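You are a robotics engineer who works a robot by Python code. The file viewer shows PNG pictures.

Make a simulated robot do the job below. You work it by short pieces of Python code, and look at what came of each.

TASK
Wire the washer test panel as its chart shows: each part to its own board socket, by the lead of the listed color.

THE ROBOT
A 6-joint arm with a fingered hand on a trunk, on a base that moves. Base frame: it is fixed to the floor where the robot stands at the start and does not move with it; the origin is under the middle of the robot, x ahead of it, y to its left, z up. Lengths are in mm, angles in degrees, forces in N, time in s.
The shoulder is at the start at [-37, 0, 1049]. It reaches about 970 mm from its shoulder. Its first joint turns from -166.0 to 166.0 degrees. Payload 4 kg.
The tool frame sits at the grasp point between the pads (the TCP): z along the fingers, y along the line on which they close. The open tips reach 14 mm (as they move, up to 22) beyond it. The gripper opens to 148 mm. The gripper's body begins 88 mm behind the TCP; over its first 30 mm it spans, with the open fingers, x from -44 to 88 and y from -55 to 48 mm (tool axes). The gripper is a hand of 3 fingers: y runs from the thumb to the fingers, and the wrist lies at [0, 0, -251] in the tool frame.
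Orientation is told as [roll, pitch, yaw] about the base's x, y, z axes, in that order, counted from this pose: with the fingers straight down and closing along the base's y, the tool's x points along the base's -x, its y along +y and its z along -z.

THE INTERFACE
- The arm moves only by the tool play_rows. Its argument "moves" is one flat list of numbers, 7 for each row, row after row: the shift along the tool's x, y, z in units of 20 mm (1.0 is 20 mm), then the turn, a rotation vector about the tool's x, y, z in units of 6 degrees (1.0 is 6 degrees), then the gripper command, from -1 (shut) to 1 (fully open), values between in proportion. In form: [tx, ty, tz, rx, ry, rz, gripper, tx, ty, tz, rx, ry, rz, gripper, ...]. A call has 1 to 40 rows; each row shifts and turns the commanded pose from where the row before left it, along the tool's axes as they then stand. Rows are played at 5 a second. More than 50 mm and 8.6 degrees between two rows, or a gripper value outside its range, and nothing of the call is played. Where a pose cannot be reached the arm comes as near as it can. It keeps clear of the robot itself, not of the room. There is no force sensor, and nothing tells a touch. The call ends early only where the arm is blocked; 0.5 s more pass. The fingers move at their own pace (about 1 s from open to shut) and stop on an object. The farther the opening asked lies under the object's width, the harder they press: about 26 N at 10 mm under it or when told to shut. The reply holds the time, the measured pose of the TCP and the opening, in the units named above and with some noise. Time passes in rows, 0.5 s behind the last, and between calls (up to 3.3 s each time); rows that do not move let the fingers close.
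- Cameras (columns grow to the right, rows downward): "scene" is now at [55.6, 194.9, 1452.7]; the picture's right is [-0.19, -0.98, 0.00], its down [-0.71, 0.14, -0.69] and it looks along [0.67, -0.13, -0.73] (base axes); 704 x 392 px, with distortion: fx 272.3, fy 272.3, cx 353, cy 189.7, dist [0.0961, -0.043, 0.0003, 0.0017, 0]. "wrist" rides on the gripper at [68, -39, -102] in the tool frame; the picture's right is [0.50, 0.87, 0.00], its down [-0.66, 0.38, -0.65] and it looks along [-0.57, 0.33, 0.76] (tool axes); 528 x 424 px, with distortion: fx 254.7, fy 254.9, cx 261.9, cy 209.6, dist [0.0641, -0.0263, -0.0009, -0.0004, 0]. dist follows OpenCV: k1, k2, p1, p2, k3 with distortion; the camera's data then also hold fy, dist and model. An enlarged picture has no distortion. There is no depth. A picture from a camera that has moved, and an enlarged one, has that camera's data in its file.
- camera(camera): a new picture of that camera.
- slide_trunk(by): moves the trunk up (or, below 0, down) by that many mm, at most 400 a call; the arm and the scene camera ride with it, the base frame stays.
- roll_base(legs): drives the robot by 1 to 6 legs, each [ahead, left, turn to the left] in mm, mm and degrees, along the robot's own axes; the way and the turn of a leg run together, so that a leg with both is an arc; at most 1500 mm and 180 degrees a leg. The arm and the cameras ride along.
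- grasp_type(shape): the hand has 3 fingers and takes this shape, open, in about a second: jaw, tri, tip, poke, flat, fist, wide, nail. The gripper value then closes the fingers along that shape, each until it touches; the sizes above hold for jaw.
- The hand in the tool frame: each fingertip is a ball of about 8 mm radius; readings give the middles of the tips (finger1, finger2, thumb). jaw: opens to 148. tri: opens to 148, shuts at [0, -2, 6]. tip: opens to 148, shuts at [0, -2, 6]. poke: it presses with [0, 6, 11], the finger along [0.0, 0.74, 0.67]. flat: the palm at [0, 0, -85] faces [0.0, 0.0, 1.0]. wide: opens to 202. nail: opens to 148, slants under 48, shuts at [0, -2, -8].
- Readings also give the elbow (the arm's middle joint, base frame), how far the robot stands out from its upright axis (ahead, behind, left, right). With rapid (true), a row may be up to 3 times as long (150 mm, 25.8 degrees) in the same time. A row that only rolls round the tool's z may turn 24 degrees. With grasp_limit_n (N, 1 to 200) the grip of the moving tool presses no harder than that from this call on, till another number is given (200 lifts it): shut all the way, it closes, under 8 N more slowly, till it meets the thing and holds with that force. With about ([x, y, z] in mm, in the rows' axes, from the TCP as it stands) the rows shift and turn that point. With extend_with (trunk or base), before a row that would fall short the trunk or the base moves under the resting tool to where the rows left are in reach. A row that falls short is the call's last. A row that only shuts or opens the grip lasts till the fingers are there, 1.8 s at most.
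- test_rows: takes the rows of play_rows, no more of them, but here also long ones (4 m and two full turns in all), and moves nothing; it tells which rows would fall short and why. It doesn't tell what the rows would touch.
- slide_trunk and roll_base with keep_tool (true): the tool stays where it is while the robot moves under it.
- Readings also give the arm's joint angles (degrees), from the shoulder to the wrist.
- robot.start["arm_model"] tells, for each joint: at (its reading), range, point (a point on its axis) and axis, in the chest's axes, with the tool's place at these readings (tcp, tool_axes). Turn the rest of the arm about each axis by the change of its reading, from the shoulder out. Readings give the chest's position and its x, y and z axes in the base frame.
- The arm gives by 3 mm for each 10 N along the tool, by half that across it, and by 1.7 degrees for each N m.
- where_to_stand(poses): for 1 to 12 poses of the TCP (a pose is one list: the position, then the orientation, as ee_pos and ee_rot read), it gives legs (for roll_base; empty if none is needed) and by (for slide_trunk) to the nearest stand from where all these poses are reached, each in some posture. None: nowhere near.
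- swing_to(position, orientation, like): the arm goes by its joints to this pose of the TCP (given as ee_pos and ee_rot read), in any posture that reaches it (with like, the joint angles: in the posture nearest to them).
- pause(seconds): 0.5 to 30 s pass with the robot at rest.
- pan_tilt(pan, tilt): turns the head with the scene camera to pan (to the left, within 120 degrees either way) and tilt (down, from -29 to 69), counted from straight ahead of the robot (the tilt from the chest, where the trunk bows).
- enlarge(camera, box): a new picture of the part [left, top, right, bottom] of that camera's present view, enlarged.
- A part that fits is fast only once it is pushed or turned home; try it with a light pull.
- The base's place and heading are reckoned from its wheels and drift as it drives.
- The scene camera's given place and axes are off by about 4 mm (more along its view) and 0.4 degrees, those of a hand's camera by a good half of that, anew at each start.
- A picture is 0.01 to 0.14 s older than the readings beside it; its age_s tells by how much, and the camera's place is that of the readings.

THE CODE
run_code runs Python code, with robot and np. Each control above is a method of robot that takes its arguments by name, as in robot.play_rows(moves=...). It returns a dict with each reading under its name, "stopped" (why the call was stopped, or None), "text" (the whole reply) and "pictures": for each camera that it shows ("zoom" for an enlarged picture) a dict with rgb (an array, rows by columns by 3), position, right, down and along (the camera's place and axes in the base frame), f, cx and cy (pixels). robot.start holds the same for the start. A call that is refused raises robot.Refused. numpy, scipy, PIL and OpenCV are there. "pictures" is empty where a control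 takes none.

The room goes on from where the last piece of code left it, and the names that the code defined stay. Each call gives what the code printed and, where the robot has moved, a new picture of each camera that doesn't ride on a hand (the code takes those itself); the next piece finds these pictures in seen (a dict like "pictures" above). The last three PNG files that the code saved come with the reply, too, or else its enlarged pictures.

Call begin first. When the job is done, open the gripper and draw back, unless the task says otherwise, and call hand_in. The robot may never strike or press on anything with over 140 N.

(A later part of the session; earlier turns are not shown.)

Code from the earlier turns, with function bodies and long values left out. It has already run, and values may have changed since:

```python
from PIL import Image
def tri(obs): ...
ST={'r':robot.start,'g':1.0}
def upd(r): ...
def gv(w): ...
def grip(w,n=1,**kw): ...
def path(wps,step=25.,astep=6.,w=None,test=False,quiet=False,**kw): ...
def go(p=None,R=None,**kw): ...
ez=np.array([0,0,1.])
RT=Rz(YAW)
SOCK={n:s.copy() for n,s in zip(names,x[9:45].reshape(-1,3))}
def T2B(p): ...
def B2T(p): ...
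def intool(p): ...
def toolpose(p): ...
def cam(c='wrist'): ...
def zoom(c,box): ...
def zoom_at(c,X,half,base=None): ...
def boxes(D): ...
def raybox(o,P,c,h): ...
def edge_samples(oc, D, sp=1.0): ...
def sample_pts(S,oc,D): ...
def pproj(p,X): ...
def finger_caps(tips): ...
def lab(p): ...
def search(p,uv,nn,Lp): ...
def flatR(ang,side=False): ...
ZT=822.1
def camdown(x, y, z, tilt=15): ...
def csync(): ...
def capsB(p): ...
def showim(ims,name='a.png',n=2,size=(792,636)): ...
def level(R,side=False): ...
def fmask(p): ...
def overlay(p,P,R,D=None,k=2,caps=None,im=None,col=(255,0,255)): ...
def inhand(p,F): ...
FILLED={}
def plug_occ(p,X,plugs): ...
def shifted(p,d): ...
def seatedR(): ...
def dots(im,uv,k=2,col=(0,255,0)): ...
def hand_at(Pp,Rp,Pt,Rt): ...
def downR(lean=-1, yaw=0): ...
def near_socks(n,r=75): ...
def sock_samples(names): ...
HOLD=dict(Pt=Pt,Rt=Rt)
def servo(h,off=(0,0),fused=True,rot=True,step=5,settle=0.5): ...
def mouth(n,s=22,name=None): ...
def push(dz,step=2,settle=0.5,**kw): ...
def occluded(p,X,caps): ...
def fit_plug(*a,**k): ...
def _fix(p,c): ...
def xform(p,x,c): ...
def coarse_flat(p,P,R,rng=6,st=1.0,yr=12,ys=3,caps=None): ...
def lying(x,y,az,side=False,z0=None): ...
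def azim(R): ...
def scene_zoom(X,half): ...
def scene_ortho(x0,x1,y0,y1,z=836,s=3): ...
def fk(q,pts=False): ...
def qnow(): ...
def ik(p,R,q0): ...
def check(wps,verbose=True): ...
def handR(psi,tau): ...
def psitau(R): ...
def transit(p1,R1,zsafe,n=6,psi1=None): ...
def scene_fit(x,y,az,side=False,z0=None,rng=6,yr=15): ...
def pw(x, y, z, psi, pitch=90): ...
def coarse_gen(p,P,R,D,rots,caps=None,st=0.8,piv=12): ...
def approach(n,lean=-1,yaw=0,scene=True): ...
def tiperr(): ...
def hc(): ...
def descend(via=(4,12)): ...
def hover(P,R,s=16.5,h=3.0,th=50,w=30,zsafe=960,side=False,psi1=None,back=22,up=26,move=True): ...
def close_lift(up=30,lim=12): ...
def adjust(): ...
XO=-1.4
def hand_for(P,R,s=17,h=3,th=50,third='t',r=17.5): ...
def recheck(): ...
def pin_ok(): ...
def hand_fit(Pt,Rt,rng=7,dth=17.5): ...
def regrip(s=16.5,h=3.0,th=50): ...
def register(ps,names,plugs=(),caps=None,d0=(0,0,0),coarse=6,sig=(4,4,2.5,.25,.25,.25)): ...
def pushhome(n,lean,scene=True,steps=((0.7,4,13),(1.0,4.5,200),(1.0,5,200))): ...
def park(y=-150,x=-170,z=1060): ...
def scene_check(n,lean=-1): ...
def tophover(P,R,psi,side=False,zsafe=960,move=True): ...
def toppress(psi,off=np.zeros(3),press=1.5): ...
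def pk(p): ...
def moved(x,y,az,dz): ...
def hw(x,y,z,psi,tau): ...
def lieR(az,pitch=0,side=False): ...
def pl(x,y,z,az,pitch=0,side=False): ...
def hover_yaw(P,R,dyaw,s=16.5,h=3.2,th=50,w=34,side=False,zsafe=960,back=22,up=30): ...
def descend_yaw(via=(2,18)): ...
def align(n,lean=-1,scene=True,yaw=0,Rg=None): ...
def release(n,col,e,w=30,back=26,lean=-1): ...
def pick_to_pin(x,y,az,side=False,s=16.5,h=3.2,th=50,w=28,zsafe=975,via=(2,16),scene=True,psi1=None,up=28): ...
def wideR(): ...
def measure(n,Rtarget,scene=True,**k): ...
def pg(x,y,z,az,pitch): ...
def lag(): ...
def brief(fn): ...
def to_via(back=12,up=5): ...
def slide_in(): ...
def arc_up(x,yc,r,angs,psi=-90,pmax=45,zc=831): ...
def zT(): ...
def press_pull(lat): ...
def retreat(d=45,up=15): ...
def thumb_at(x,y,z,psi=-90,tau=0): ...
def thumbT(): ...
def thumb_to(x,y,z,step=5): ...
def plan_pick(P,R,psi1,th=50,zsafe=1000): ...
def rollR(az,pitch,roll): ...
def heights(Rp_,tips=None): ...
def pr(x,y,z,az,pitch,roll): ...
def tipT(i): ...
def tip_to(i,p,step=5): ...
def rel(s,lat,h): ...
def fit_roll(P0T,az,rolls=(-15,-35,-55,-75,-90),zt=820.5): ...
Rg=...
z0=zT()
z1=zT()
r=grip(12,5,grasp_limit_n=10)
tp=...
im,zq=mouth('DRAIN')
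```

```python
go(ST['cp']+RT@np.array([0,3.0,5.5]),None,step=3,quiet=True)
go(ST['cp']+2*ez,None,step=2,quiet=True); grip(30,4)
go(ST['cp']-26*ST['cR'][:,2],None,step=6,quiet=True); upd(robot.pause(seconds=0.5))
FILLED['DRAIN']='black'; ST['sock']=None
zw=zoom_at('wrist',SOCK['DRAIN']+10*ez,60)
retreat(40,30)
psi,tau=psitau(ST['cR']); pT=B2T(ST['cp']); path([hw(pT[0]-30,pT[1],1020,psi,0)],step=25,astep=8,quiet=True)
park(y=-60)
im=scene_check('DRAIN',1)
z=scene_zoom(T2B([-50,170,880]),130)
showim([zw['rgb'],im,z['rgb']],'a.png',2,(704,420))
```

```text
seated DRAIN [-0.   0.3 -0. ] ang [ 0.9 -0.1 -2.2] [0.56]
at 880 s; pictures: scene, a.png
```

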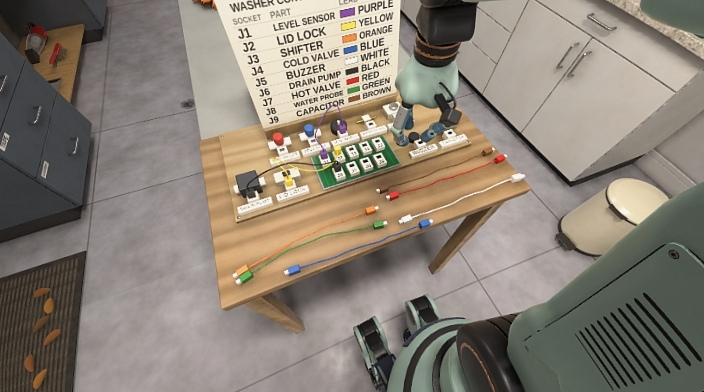

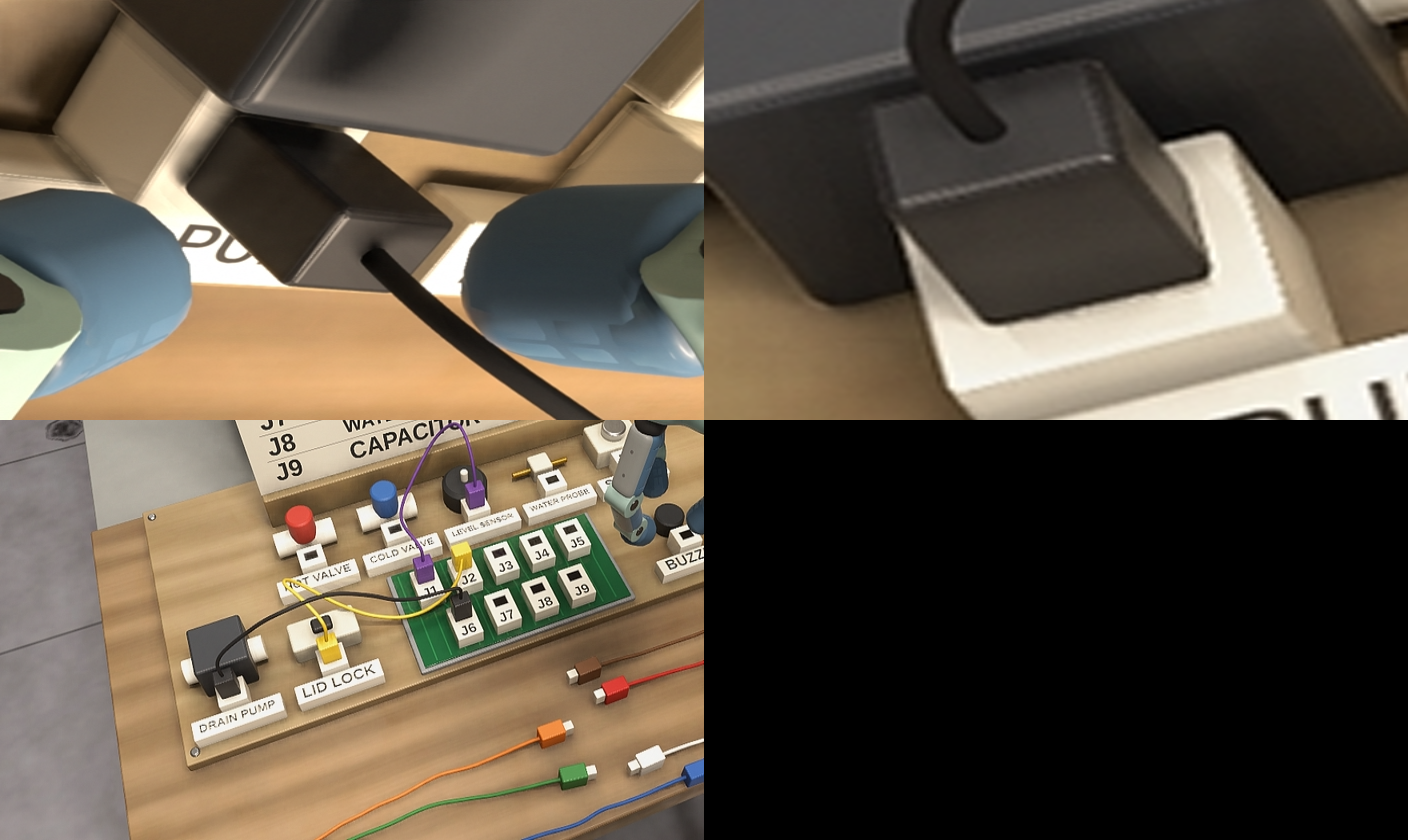

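```python
P,R,im=scene_fit(-167,-38,90,rng=6,yr=12)
ims=hover(P,R,s=17,h=3.0,th=40,w=24,zsafe=1000,up=28)
showim([im]+ims[1:],'a.png',2,(660,480))
```

```text
scene fit [-165.9  -39.8  830.5] 90.7 [0.72]
hover fit [-168.9  -40.6  828. ] 90.1 [0.93] [198] vs prior [-2.9 -0.8 -2.5] tips [[16.7, 9.5, 6.1], [-17.1, 10.2, 5.0], [-0.1, -19.7, 5.9]]
at 888 s; pictures: scene, a.png
```

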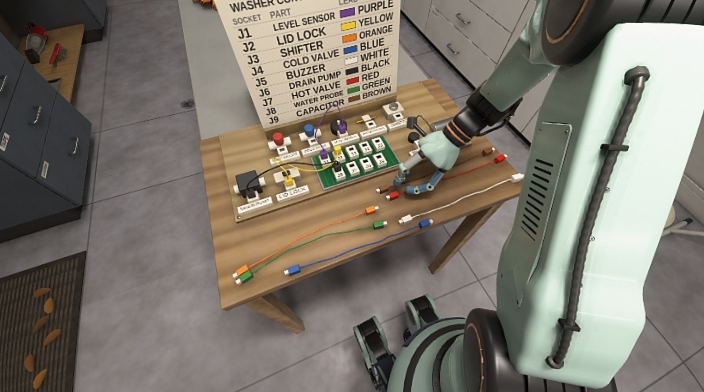

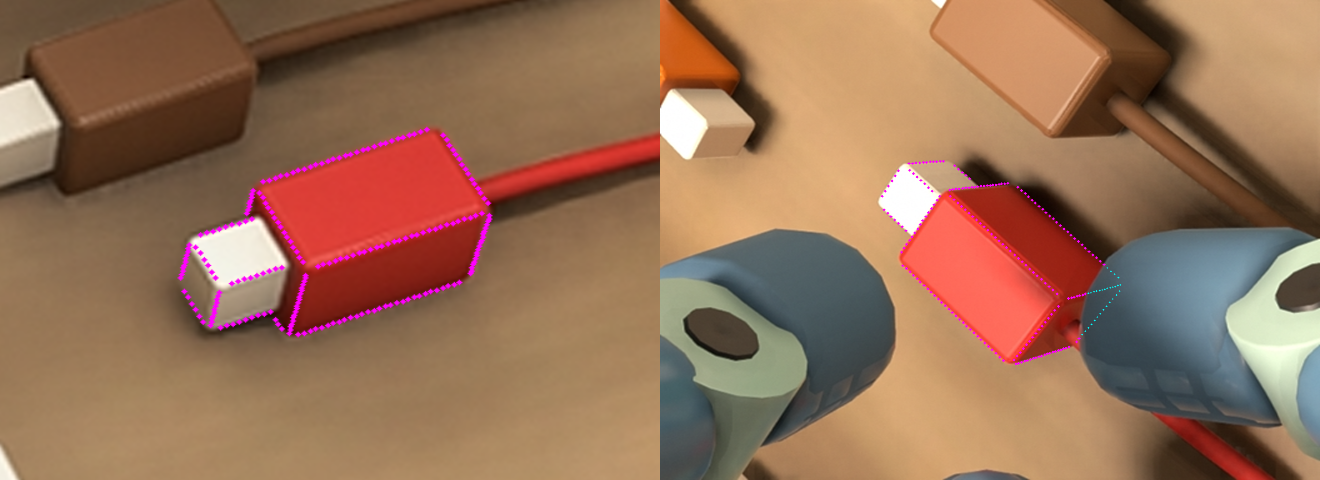

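```python
ims=descend(via=(5,12))
if not pin_ok(): ims=adjust()
if pin_ok():
    ims=close_lift(28,lim=8)
    wps=[pl(-163,0,862,90),pl(-152,70,860,90),pl(-150,88,845,90),pl(-150,92,830,90)]
    if check(wps):
        path(wps[:3],step=10,quiet=True); path(wps[3:],step=4,quiet=True); upd(robot.pause(seconds=0.5)); print(lag().round(1))
        grip(26,4); go(ST['cp']+40*ez,None,step=10,quiet=True); retreat(20,30)
        park(y=60)
        Image.fromarray(scene_ortho(-290,-80,-400,400,836,2)).save('o.png')
```

```text
pinch point in plug (a,n,up) [-17.2   0.3   2.9] [0.8] tips [[16.7, 9.5, 6.1], [-17.1, 10.2, 5.0], [-0.1, -19.7, 5.9]]
closed 16.4 [[13.4, 5.5, 3.8], [-12.9, 5.2, 4.4], [-0.4, -10.8, 3.6]]
in hand [-1.7 -2.8 20. ] theta 48.8 a [ 0.  -0.7  0.8] n [-1. -0.  0.] [0.8] [141] 
  tips in plug [[-17.4, -15.3, 4.5], [-17.2, 11.0, 4.3], [-7.0, -1.4, 16.8]]
check True min [ 16.  25. 118.  51.  59.  21.] max [ 28.  28. 122.  62.  68.  24.] end [ 16.  28. 122.  62.  59.  21.]
[-1.7 -0.1  0.8]
at 910 s; pictures: scene, o.png
```

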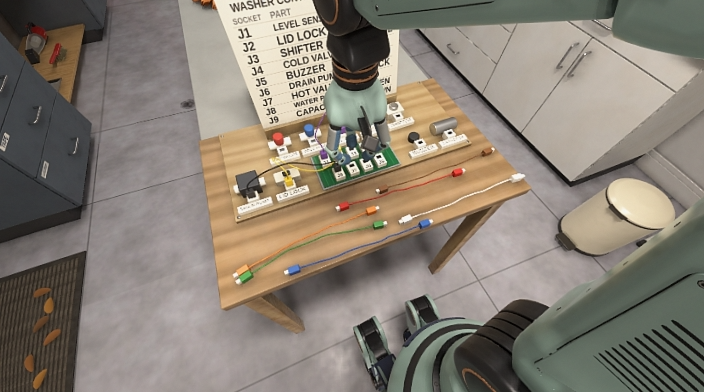

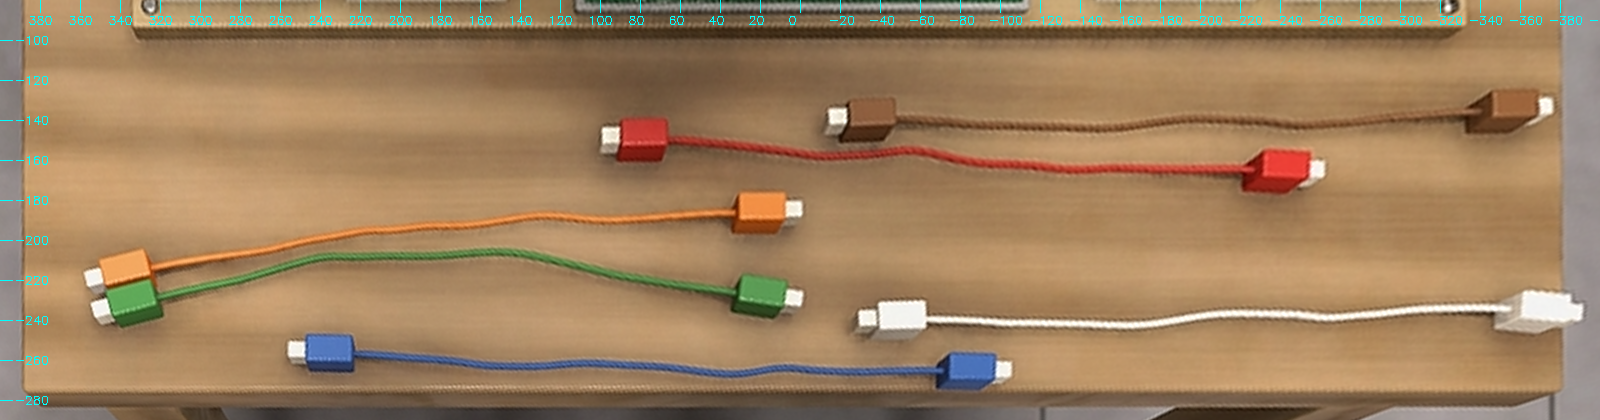

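```python
ok,ims=pick_to_pin(-164,-252,-90,s=17.5,h=2.8,th=50,w=26,zsafe=1000,via=(4,12))
if ok: ims=close_lift(30)
showim(ims[-1:]+[cam('wrist')['rgb']],'a.png',2,(660,530))
```

```text
scene fit [-164.2 -253.2  830.6] -93.1 [0.64]
hover fit [-164.9 -256.1  827.8] -93.7 [0.87] [134] vs prior [-0.8 -2.9 -2.8] tips [[17.9, 9.6, 6.4], [-18.6, 9.5, 6.4], [-0.5, -21.1, 6.2]]
pinch point in plug (a,n,up) [-17.2  -0.2   2.2] [0.88] tips [[17.9, 9.6, 6.4], [-18.6, 9.5, 6.4], [-0.5, -21.1, 6.2]]
closed 17.1 [[12.3, 5.6, 3.7], [-12.1, 3.8, 4.1], [0.1, -9.7, 3.2]]
in hand [-1.4 -2.2 19.6] theta 55.0 a [-0.  -0.6  0.8] n [-1. -0. -0.] [0.71] [137] 
  tips in plug [[-17.1, -14.0, 3.6], [-17.3, 11.2, 2.3], [-9.9, -0.5, 16.3]]
at 923 s; pictures: scene, a.png
```

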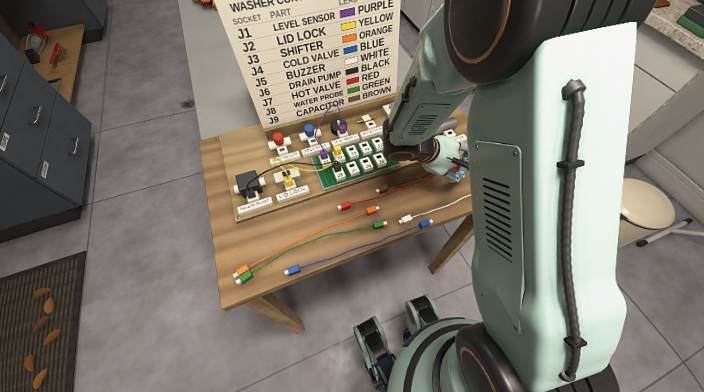

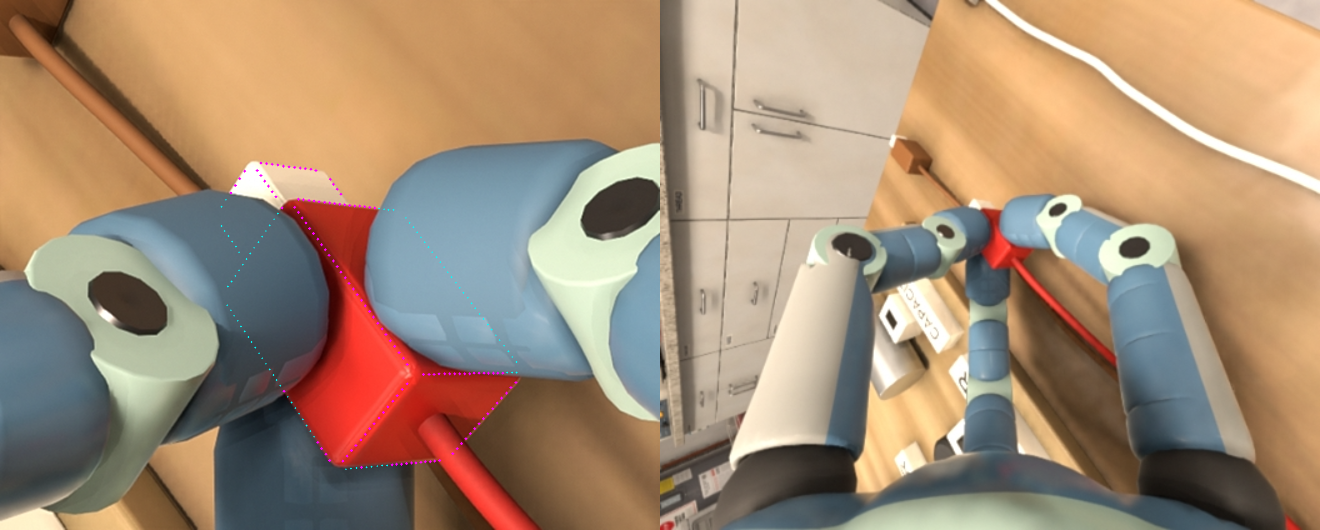

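```python
def hang(x0,yc,x1,y0):
    wps=arc_up(x0,yc,298,[15,30,45,60,75])+[pw(x0,yc-45,1115,-90,45)]
    assert check(wps+[pw(x0,yc-45,1150,-90,45),pw(x1,y0-8,1150,-90,45),pw(x1,y0-8,1122,-90,45)])
    path(wps,step=16,quiet=True); path([pw(x0,yc-45,1150,-90,45)],step=8,quiet=True)
    d=np.array([x1-x0,y0-8-(yc-45)]); 
    path([pw(x0+0.1*d[0],yc-45+0.1*d[1],1150,-90,45)],step=5,quiet=True)
    path([pw(x0+0.9*d[0],yc-45+0.9*d[1],1150,-90,45)],step=11,quiet=True)
    path([pw(x1,y0-8,1148,-90,45)],step=5,quiet=True); upd(robot.pause(seconds=1.5))
    path([pw(x1,y0-8,1122,-90,45)],step=6,quiet=True); upd(robot.pause(seconds=1.0))
    zs=scene_zoom(T2B([x1,y0+35,845]),45); zw=zoom_at('wrist',T2B([x1,y0+35,845]),45)
    Image.fromarray(np.hstack([np.pad(zs['rgb'],((0,425-zs['rgb'].shape[0]),(0,0),(0,0))),zw['rgb'][:425]])).save('a.png')
    return zs,zw
zs,zw=hang(-155,66,-150,282)
```

```text
check True min [-45.  -8.  70. -70.  51. -83.] max [  5.  18. 126. -11.  97. -35.] end [-44.  13.  75. -13.  92. -46.]
at 942 s; pictures: scene, a.png
```

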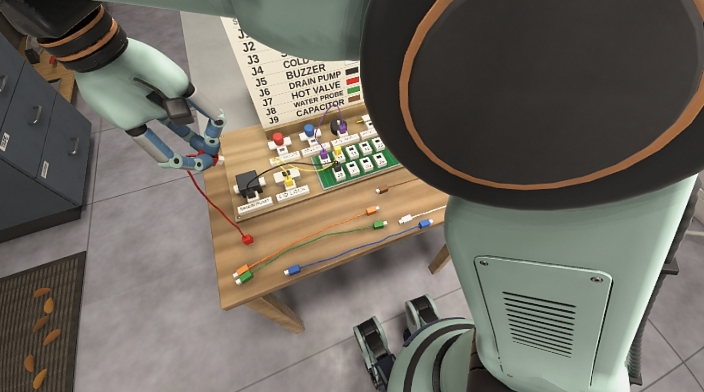

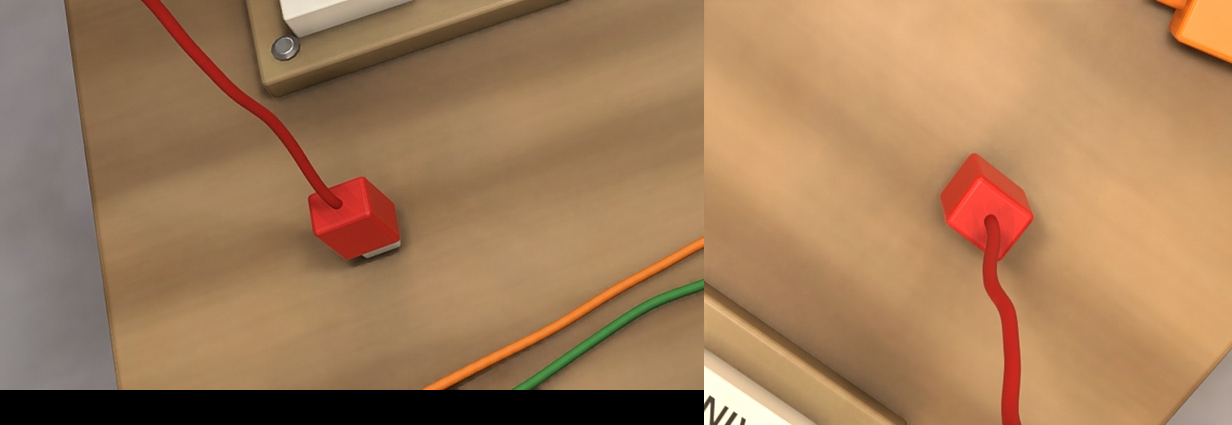

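```python
XT=B2T(tri([(zs,(336,205)),(zw,(286,220))])[0]); print(XT)
zt=1122-(XT[2]-32.4-ZT); zt=min(max(zt,1110),1124)+ (1.5 if XT[2]<856 else 0); print(zt)
y0=XT[1]-39+4; x1=-150
wps=[pw(x1,y0-8,zt-1.0,-90,45),pw(x1,y0-50,zt-8,-90,45),pw(x1,y0-100,zt-22,-90,45),pw(x1,y0-140,zt-40,-90,45),pw(x1,y0-175,zt-62,-90,45),pw(x1,y0-212,zt-92,-90,45),pw(x1,y0-245,zt-130,-90,45)]
path(wps,step=7,quiet=True); upd(robot.pause(seconds=0.5))
zs=scene_zoom(T2B([-150,280,860]),80)
showim([zs['rgb']],'a.png',1,(704,390))
```

```text
[-152.3  318.6  852.7]
1125.331065238732
at 952 s; pictures: scene, a.png
```

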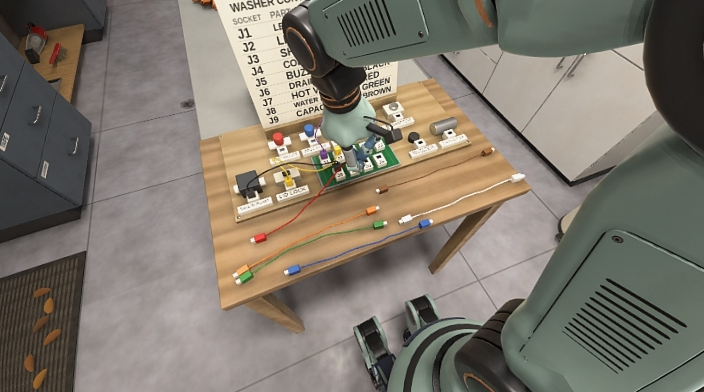

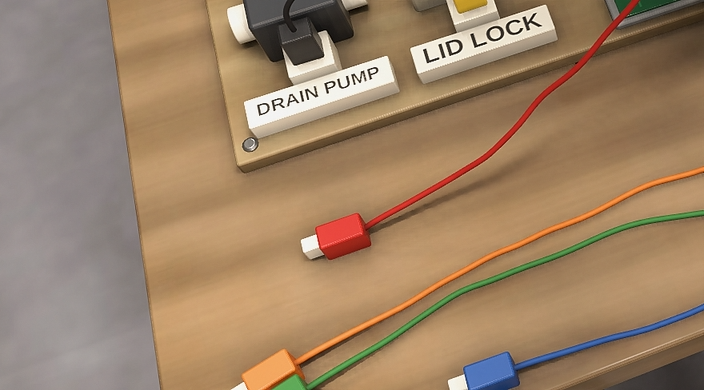

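```python
wps=[pw(-120,42,945,-90,68),pw(-80,30,905,-90,88),pw(-56,22,888,-90,90)]
if check(wps):
    path(wps,step=9,astep=4,quiet=True); upd(robot.pause(seconds=0.5))
    ims=hand_fit(HOLD['Pt'],HOLD['Rt'])
    ok=align('J7'); print(ok)
    if ok:
        servo(7.5,rot=False,step=2)
        measure('J7',downR(-1),True,coarse=2.5); hc()
        im,zq=mouth('J7'); showim([im,zq['rgb']],'m.png',2,(528,424))
```

```text
check True min [  -5.    1.  102.    1.   54. -133.] max [ 15.  25. 114.  41.  63. -86.] end [  15.   25.  102.   41.   63. -133.]
in hand [-1.  -3.  22.8] theta 54.0 a [ 0.  -0.6  0.8] n [-1. -0.  0.] [0.81] [113] 
  tips in plug [[-17.1, -14.6, 6.9], [-18.8, 10.1, 8.7], [-16.6, -1.8, 14.3]]
wrist: reg [0.3 0.5 1.5] n292 inl1.00 | plug Pt [-1.2 -2.8 23.6] [0.75] [116] rel [-0.   0.4 18.5] ang [-3.9  0.1 -0.8]
   scene: reg [ 5.9 -2.7 -2.7] n203 inl0.58 | [0.75, 0.53] [115, 138] toward cam 1.32 rel [-0.6 -0.6 19.2] ang [-4.  -0.8 -1.8]
wrist: reg [-1.2 -0.3  2.2] n248 inl0.98 | plug Pt [-1.5 -2.7 24.1] [0.71] [113] rel [ 0.5  2.3 10.3] ang [0.5 1.4 0.8]
   scene: reg [ 5.9 -2.6 -2.5] n166 inl0.60 | [0.63, 0.55] [114, 142] toward cam 1.75 rel [-0.2  1.  11.3] ang [ 0.3 -0.3 -0.2]
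wrist: reg [-0.3 -0.5  2. ] n248 inl0.94 | plug Pt [-1.8 -2.7 24.5] [0.68] [114] rel [ 1.3  1.4 10. ] ang [0.3 1.9 0.1]
   scene: reg [ 5.8 -2.4 -2.4] n176 inl0.56 | [0.7, 0.54] [114, 143] toward cam 2.12 rel [ 0.4 -0.2 11.1] ang [ 0.2 -0.1  0.2]
aligned [ 0.4 -0.1  2.3]
True
wrist: reg [-0.2  0.2  3.4] n261 inl0.88 | plug Pt [-1.7 -1.9 24.3] [0.79] [87] rel [1.5 1.9 7.4] ang [ 2.8 -0.9  1.1]
   scene: reg [ 6.2 -2.8 -2.7] n169 inl0.54 | [0.77, 0.57] [94, 129] toward cam 2.60 rel [ 0.5 -0.2  8.6] ang [ 2.  -1.2  0.7]
   hand-cmd [ 0.7 -0.1  0.3] tips [[13.0, 1.7, 4.5], [-11.7, 0.9, 2.7], [0.2, -4.8, 0.9]]
at 962 s; pictures: scene, a.png, m.png
```

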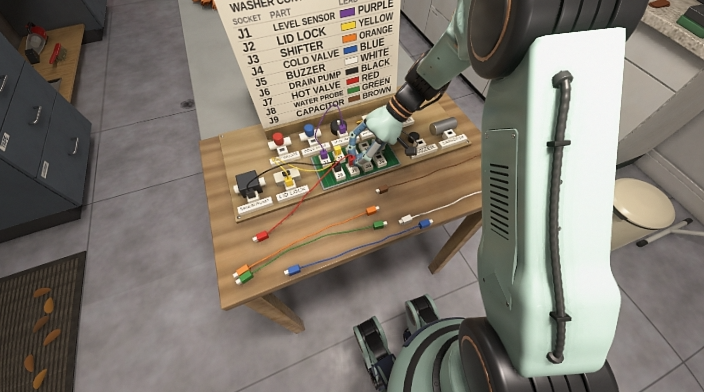

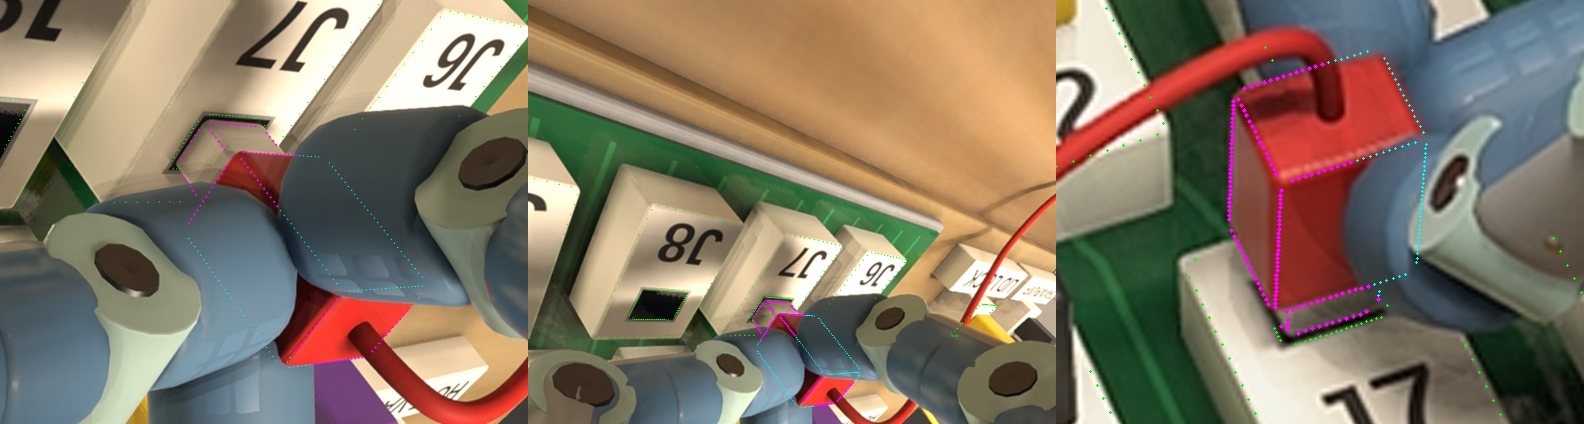

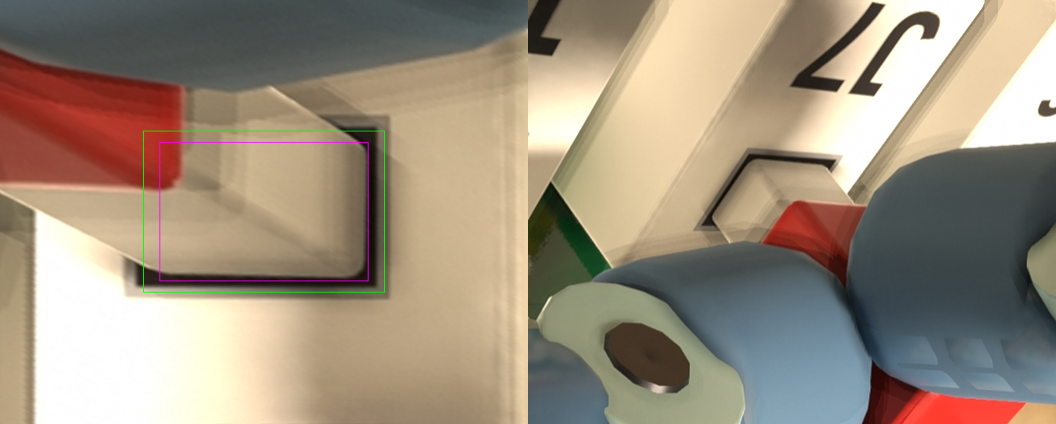

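```python
def tipsin():
    tp=np.array(ST['r']['fingertips']); q=((tp-HOLD['Pt'])@HOLD['Rt']); print('   tips in plug',q.round(1).tolist()); return q
for d in ((0,0.5,-3.0),(0,0.7,-3.0)):
    go(ST['cp']+RT@np.array(d),None,step=1.5,quiet=True); upd(robot.pause(seconds=0.5))
    measure('J7',downR(-1),True,coarse=2.5); e=hc(); q=tipsin()
```

```text
wrist: reg [-1.9  0.6  2.8] n262 inl0.92 | plug Pt [-1.7 -1.5 23.8] [0.83] [84] rel [1.5 2.2 5.8] ang [ 3.9 -1.4  1.1]
   scene: reg [ 5.9 -2.6 -2.5] n155 inl0.50 | [0.66, 0.63] [89, 128] toward cam 2.11 rel [0.8 0.4 6.7] ang [ 2.3 -2.3 -1.3]
   hand-cmd [ 0.6 -0.3  1.1] tips [[13.0, 1.7, 4.5], [-11.7, 0.9, 2.7], [0.2, -4.8, 0.9]]
   tips in plug [[-17.6, -14.5, 9.0], [-18.3, 10.2, 10.6], [-16.5, -1.6, 16.3]]
wrist: reg [-0.8 -0.6  2.1] n265 inl0.94 | plug Pt [-1.6 -0.7 23.2] [0.8] [84] rel [1.5 1.9 5.4] ang [ 6.1 -1.5  1.3]
   scene: reg [ 6.  -2.4 -2.4] n148 inl0.53 | [0.66, 0.64] [89, 129] toward cam 1.76 rel [0.9 0.4 6.1] ang [ 4.4 -2.4 -1.3]
   hand-cmd [ 0.7 -1.6  2.7] tips [[13.0, 2.2, 3.5], [-11.7, 0.9, 2.7], [-0.3, -5.6, 0.1]]
   tips in plug [[-18.1, -14.4, 8.8], [-17.7, 10.3, 10.3], [-16.3, -1.1, 17.1]]
at 965 s; pictures: scene, a.png
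```

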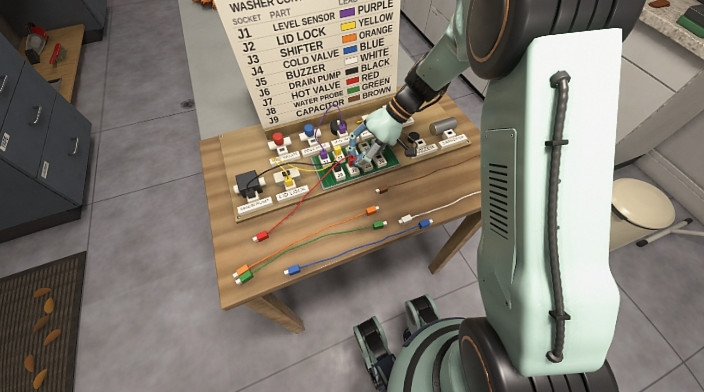

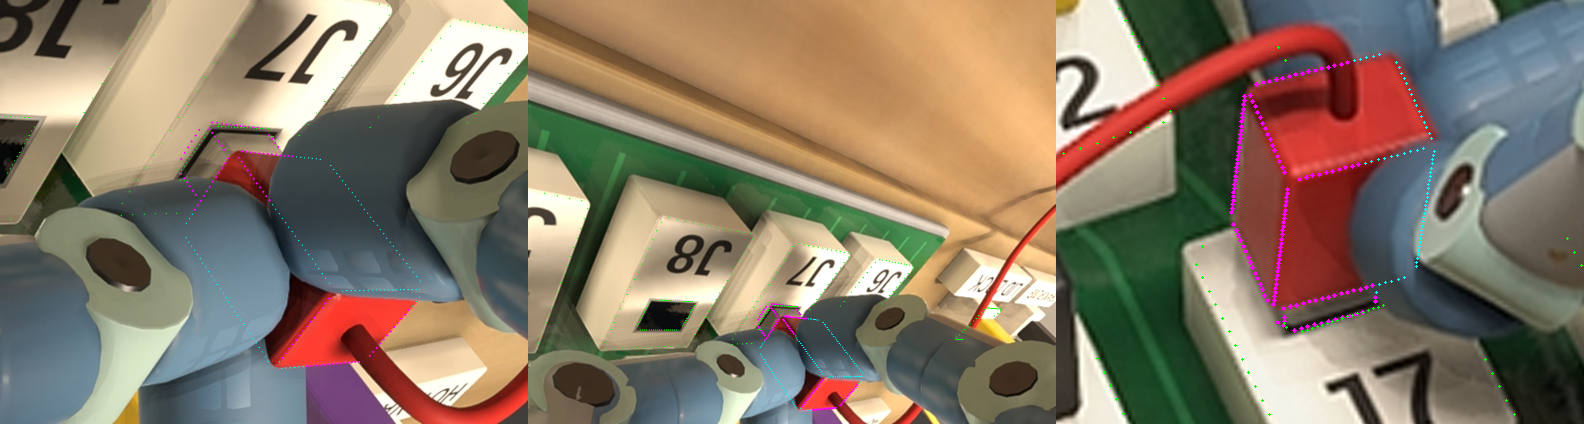

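```python
for d in ((0,1.5,-2.0),(0,1.0,-2.0)):
    go(ST['cp']+RT@np.array(d),None,step=1.3,quiet=True); upd(robot.pause(seconds=0.5))
    measure('J7',downR(-1),True,coarse=2.5); e=hc(); q=tipsin()
```

```text
wrist: reg [-0.1 -0.3  1.6] n260 inl0.95 | plug Pt [-1.6 -0.8 22.8] [0.7] [81] rel [1.7 2.1 5.1] ang [ 6.7 -1.1  1.7]
   scene: reg [ 6.  -2.7 -2.5] n143 inl0.56 | [0.67, 0.66] [83, 128] toward cam 2.21 rel [1.  0.1 5.9] ang [ 4.2 -2.1 -1.6]
   hand-cmd [ 0.9 -2.5  4.1] tips [[11.7, 1.6, 2.5], [-11.7, 0.9, 2.7], [-0.3, -5.6, 0.1]]
   tips in plug [[-18.2, -13.3, 9.3], [-17.6, 10.1, 9.8], [-16.2, -1.3, 16.6]]
wrist: reg [-1.1 -0.7  1.7] n261 inl0.94 | plug Pt [-1.6 -0.2 21.6] [0.73] [82] rel [1.7 1.7 4.8] ang [ 7.  -1.4  0.7]
   scene: reg [ 6.  -2.5 -2.6] n139 inl0.57 | [0.64, 0.64] [85, 130] toward cam 2.15 rel [ 0.8 -0.1  5.7] ang [ 5.  -1.6 -2.1]
   hand-cmd [ 0.9 -3.7  4.6] tips [[12.1, 2.5, 2.4], [-11.7, 1.3, 2.1], [0.1, -4.9, 0.6]]
   tips in plug [[-17.7, -13.4, 8.5], [-17.0, 10.4, 9.4], [-15.0, -1.3, 15.5]]
at 967 s; pictures: scene, a.png
```

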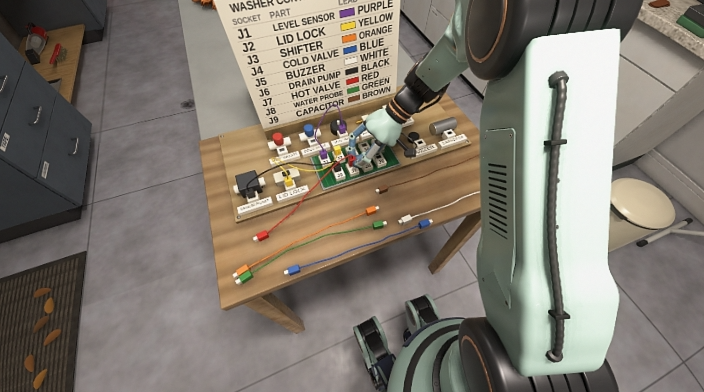

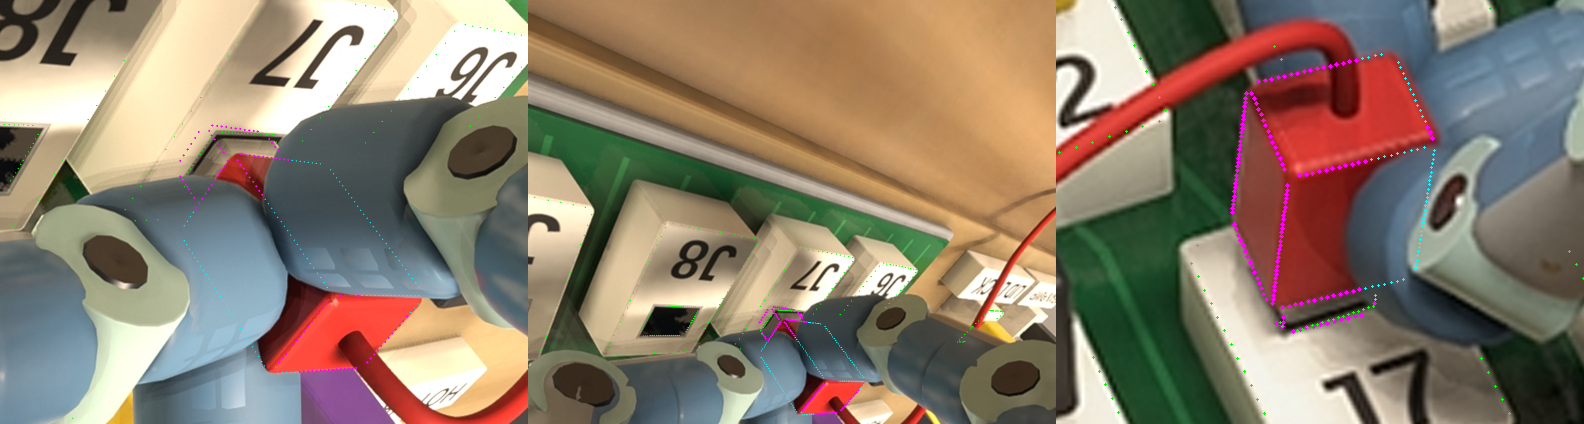

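```python
go(ST['cp']+RT@np.array([0.3,-2.2,3.8]),None,step=2,quiet=True); upd(robot.pause(seconds=0.5))
measure('J7',downR(-1),True,coarse=2.5,show=False); e=hc()
grip(23,4); upd(robot.pause(seconds=0.5))
measure('J7',downR(-1),True,coarse=2.5); e=hc(); q=tipsin()
```

```text
wrist: reg [-0.5 -0.2  2.1] n260 inl0.92 | plug Pt [-1.5 -1.4 22.4] [0.79] [81] rel [1.9 1.9 4.7] ang [ 3.5 -1.1  0.8]
   scene: reg [ 5.9 -2.6 -2.5] n142 inl0.51 | [0.59, 0.65] [86, 128] toward cam 2.09 rel [1.1 0.2 5.5] ang [ 2.1 -1.4 -0.8]
   hand-cmd [ 1.  -0.8  2. ] tips [[12.1, 2.5, 2.4], [-11.7, 0.9, 3.0], [0.3, -5.7, -0.1]]
wrist: reg [-1.2 -1.2  1.7] n256 inl0.88 | plug Pt [-1.2 -0.6 21.2] [0.77] [123] rel [1.9 2.7 4.6] ang [2.1 0.  1.4]
   scene: reg [ 6.1 -2.3 -2.6] n131 inl0.62 | [0.81, 0.61] [124, 137] toward cam 2.45 rel [1.  0.6 5.5] ang [ 1.2 -0.4  0.8]
   hand-cmd [1.2 0.2 0.5] tips [[14.9, 4.3, 2.5], [-13.7, 2.1, 2.5], [0.4, -9.1, 0.2]]
   tips in plug [[-17.4, -16.4, 7.7], [-16.6, 12.2, 9.5], [-11.2, -1.8, 19.7]]
at 971 s; pictures: scene, a.png
```

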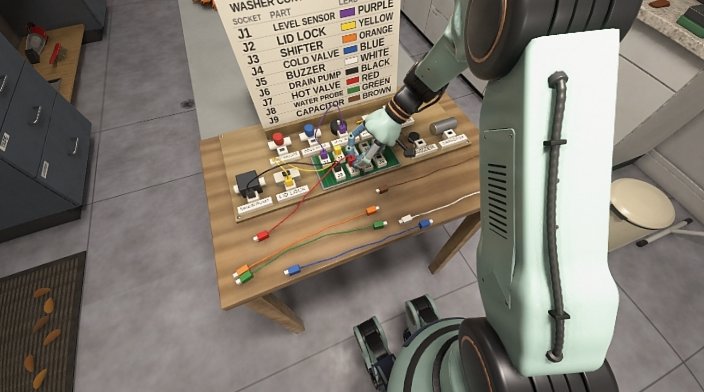

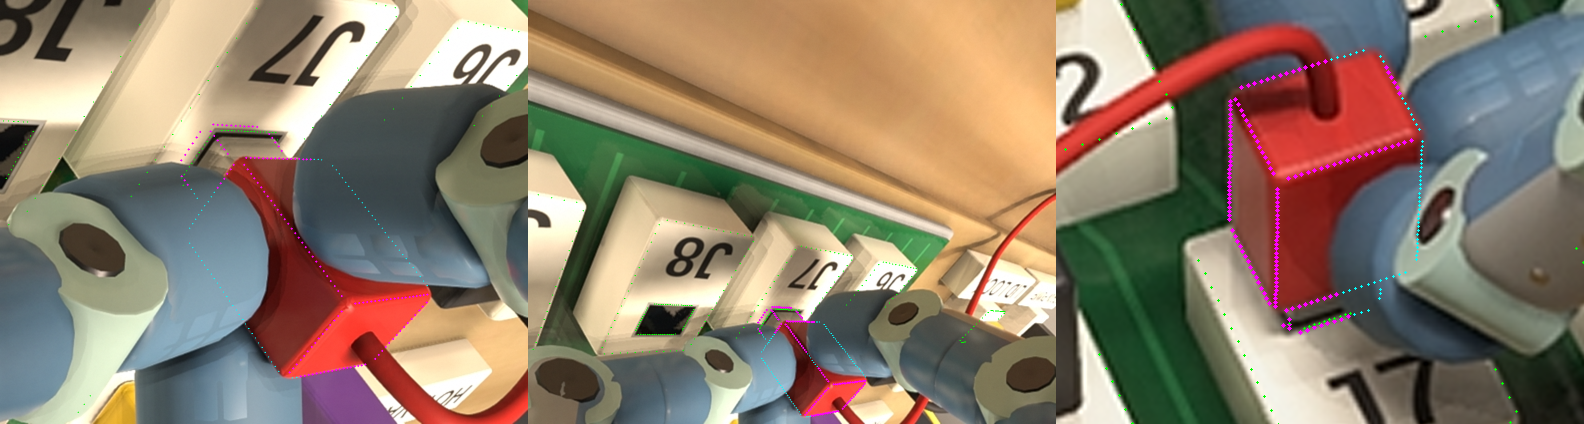

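```python
def recentre(n,lean,s=18.0,h=2.8,scene=True,w=30,Rg=None):
    Rg=downR(lean) if Rg is None else Rg
    grip(w,3); upd(robot.pause(seconds=0.5))
    measure(n,Rg,scene,coarse=2.5,show=False)
    pin=(np.array([XO,8.75,6.])-HOLD['Pt'])@HOLD['Rt']; d=HOLD['Rt']@(np.array([-s,0,h])-pin); d[0]=np.clip(d[0],-1.5,1.5)
    print('pin',pin.round(1),'shift',d.round(1))
    go(ST['cp']+ST['cR']@d,None,step=2,quiet=True); HOLD['Pt']=HOLD['Pt']-d
    grip(14,4,grasp_limit_n=12); grip(8,3)
    measure(n,Rg,scene,coarse=2.5); hc(); tipsin()
recentre('J7',-1)
```

```text
wrist: reg [-0.5  0.4  1.4] n195 inl0.85 | plug Pt [-1.  -2.6 21.3] [0.93] [191] rel [1.5 1.9 5. ] ang [ 2.3 -0.2  1.3]
   scene: reg [ 6.  -2.5 -2.6] n151 inl0.64 | [0.93, 0.7] [192, 138] toward cam 1.67 rel [0.7 0.6 5.7] ang [1.6 0.1 1.2]
pin [-19.1   0.1   0.5] shift [ 0.2 -2.5 -0.6]
wrist: reg [-0.7 -0.2  1.4] n250 inl0.90 | plug Pt [-1.7  0.4 20.6] [0.77] [91] rel [1.8 1.2 4.5] ang [ 7.5  0.8 -0.4]
   scene: reg [ 6.1 -2.3 -2.6] n134 inl0.59 | [0.73, 0.65] [95, 142] toward cam 2.41 rel [ 0.9 -0.7  5.7] ang [ 8.2 -0.8 -1.3]
   hand-cmd [0.8 0.7 0.5] tips [[12.1, 4.0, 3.7], [-12.0, 4.7, 3.9], [-0.1, -8.1, 2.3]]
   tips in plug [[-15.8, -14.0, 6.6], [-16.6, 10.1, 5.0], [-10.7, -1.2, 17.0]]
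at 976 s; pictures: scene, a.png
```

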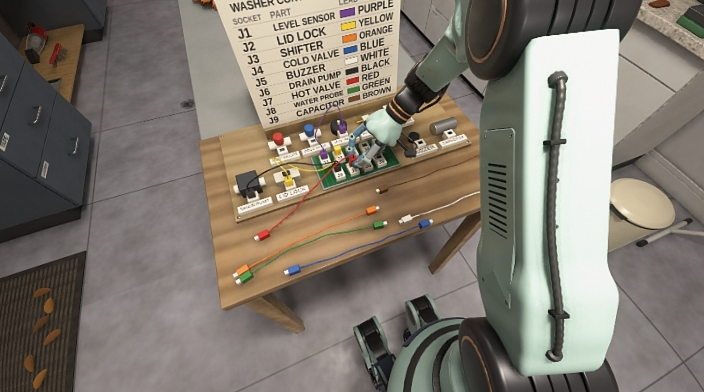

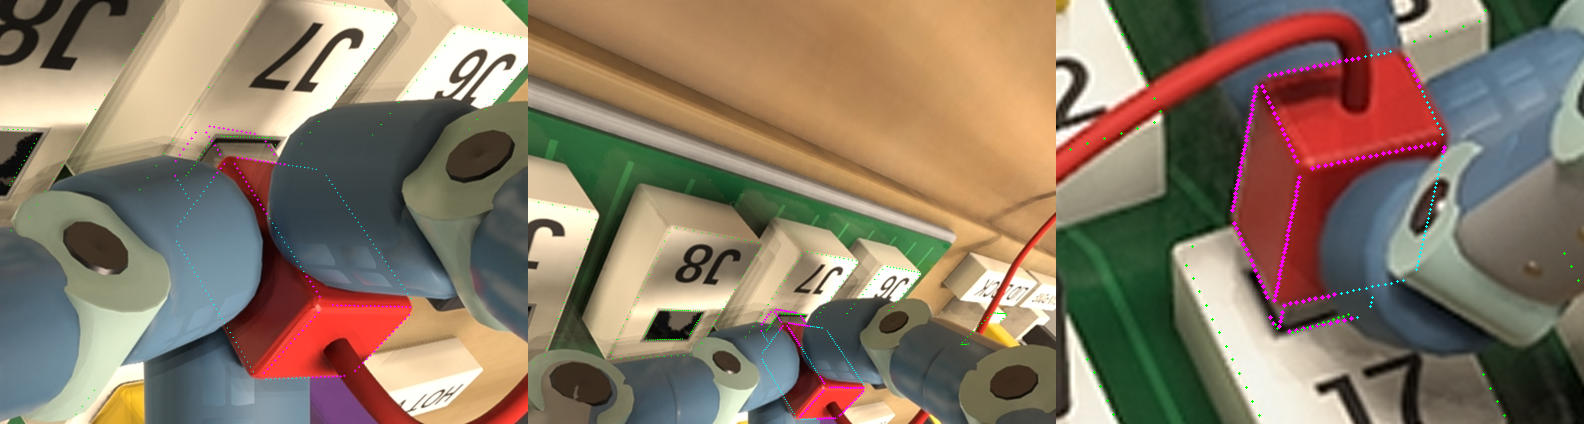

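```python
go(ST['cp']+RT@np.array([-0.4,2.6,-0.8]),None,step=1.3,quiet=True)
ST['g']=-1.0
e=pushhome('J7',-1,steps=((1.8,4.5,200),(1.3,4.0,200))); q=tipsin()
```

```text
wrist: reg [-0.5  0.7  3.4] n248 inl0.90 | plug Pt [-2.   1.7 19.6] [0.83] [84] rel [1.8 2.5 3.9] ang [ 7.9 -0.1  1.4]
   scene: reg [ 6.  -2.3 -2.4] n118 inl0.55 | [0.64, 0.59] [91, 142] toward cam 2.86 rel [ 0.8 -0.1  5. ] ang [ 7.  -1.9 -0.1]
   hand-cmd [ 0.8 -2.9  3.7] tips [[11.9, 3.7, 3.4], [-12.2, 4.4, 2.8], [0.2, -4.8, 1.6]]
wrist: reg [-0.2 -0.3  1.9] n205 inl0.80 | plug Pt [-1.9  1.8 19.4] [0.8] [89] rel [1.8 2.2 0.8] ang [ 7.5 -0.3  1.1]
   scene: reg [ 5.9 -2.4 -2.4] n109 inl0.61 | [0.66, 0.6] [92, 141] toward cam 2.84 rel [ 0.4 -0.   1.8] ang [ 6.5 -0.6  1.6]
   hand-cmd [ 0.7 -4.3  4.2] tips [[12.0, 4.8, 3.0], [-12.1, 5.5, 2.9], [0.2, -4.8, 1.6]]
   tips in plug [[-15.1, -14.2, 6.3], [-16.0, 9.9, 5.8], [-11.3, -2.3, 15.2]]
at 980 s; pictures: scene, a.png
```

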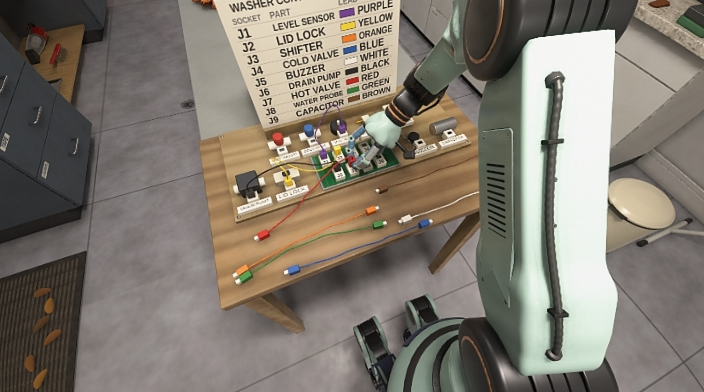

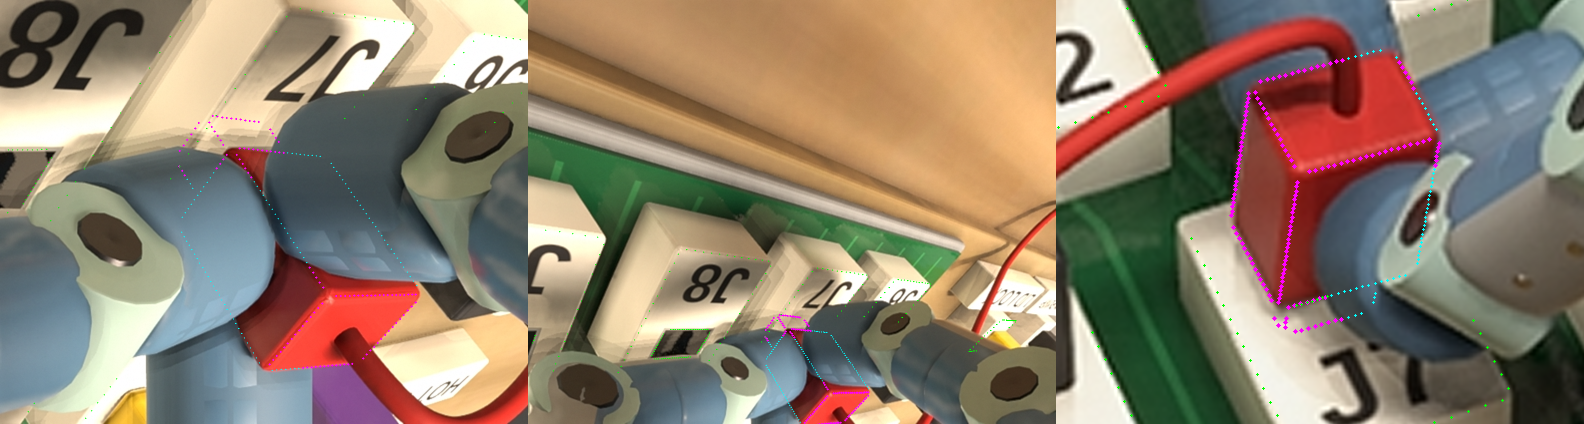

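```python
e=pushhome('J7',-1,steps=((2.5,3.0,200),)); q=tipsin()
```

```text
wrist: reg [-1.  -0.5  2.8] n147 inl0.93 | plug Pt [-1.9  1.6 19.3] [0.6] [72] rel [ 1.6  3.  -0.7] ang [4.7 0.  2.2]
   scene: reg [ 5.9 -2.3 -2.4] n107 inl0.56 | [0.61, 0.68] [88, 142] toward cam 2.89 rel [0.4 0.7 0.5] ang [ 3.6 -1.   1. ]
   hand-cmd [ 0.6 -5.8  5.9] tips [[11.7, 5.1, 4.1], [-12.1, 5.5, 2.9], [0.9, -4.6, 0.3]]
   tips in plug [[-14.1, -14.0, 5.7], [-15.9, 9.8, 6.5], [-11.9, -3.3, 16.0]]
at 981 s; pictures: scene, a.png
```

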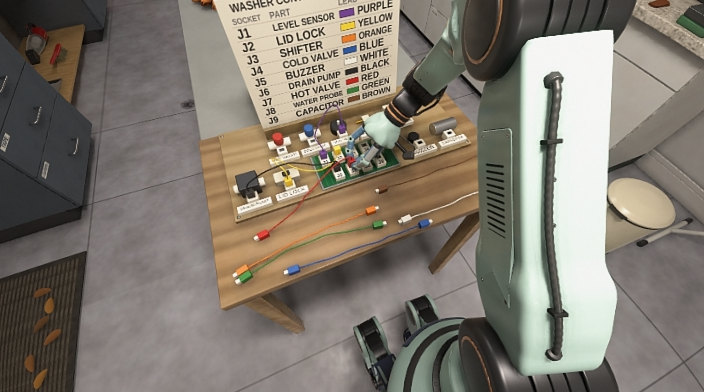

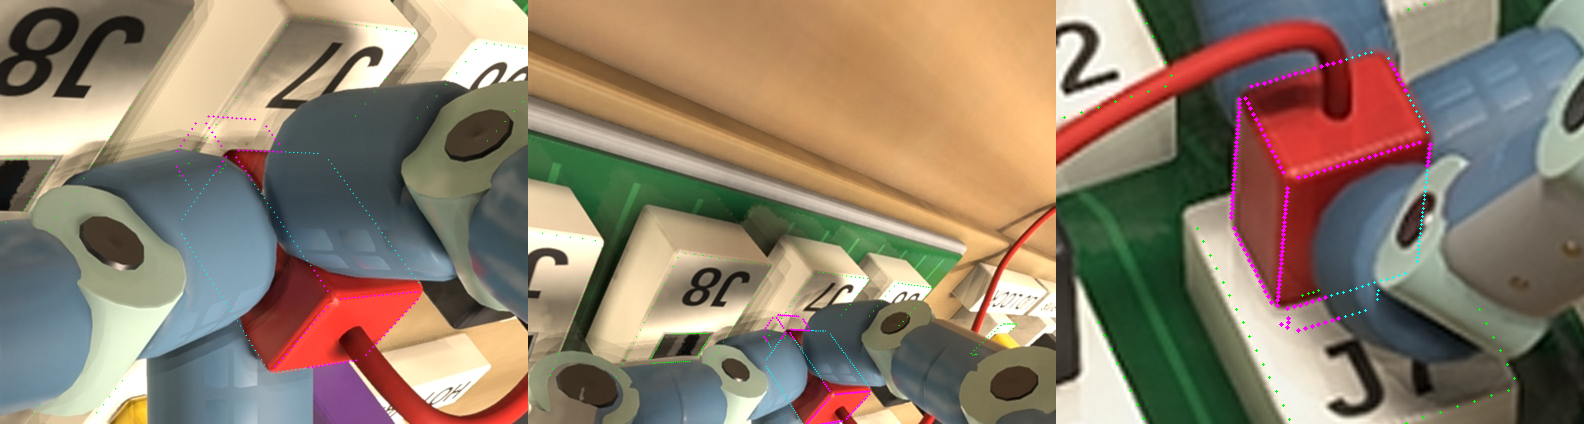

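```python
e=pushhome('J7',-1,steps=((2.3,1.0,200),))
def pull_test(e):
    off=lag()-RT.T@e; L=lambda: lag()-off
    Pp=ST['cp'].copy(); zp=zT()[2]
    go(ST['cp']+e*0.9,None,step=3,quiet=True); z0=zT()[2]
    go(ST['cp']+3.2*ez,None,step=1.6,quiet=True); 
    if L()[2]>-2.0: go(ST['cp']+1.3*ez,None,step=1.6,quiet=True)
    print(' pull: lag',L().round(1),'rose %.1f'%(zT()[2]-z0))
    go(Pp+0.8*ez,None,step=3,quiet=True); print(' repress: lag',L().round(1),'dz vs press %.1f'%(zT()[2]-zp))
    return RT@L()
e=pull_test(e)
ims=release('J7','red',e)
retreat(); park(y=-60)
im=scene_check('J7',-1)
z=scene_zoom(T2B([-130,250,840]),90)
showim([im,z['rgb']],'a.png',2,(704,390))
```

```text
wrist: reg [-0.9 -0.5  2.7] n147 inl0.93 | plug Pt [-1.9  1.7 19.1] [0.58] [74] rel [ 1.7  3.2 -0.9] ang [ 4.1 -0.1  2.8]
   scene: reg [ 5.9 -2.2 -2.4] n106 inl0.59 | [0.81, 0.66] [73, 140] toward cam 2.82 rel [0.5 0.8 0.1] ang [ 2.5 -1.1  1.8]
   hand-cmd [ 0.7 -7.8  6.6] tips [[11.7, 4.5, 3.2], [-12.1, 5.5, 2.9], [0.9, -4.6, 0.3]]
 pull: lag [ 0.1 -0.3 -0.6] rose 1.5
 repress: lag [ 1.4 -8.8  6.2] dz vs press 0.4
seated J7 [0.4 0.6 0.1] ang [ 1.2 -0.9  1.7] [0.72]
at 995 s; pictures: scene, a.png
```

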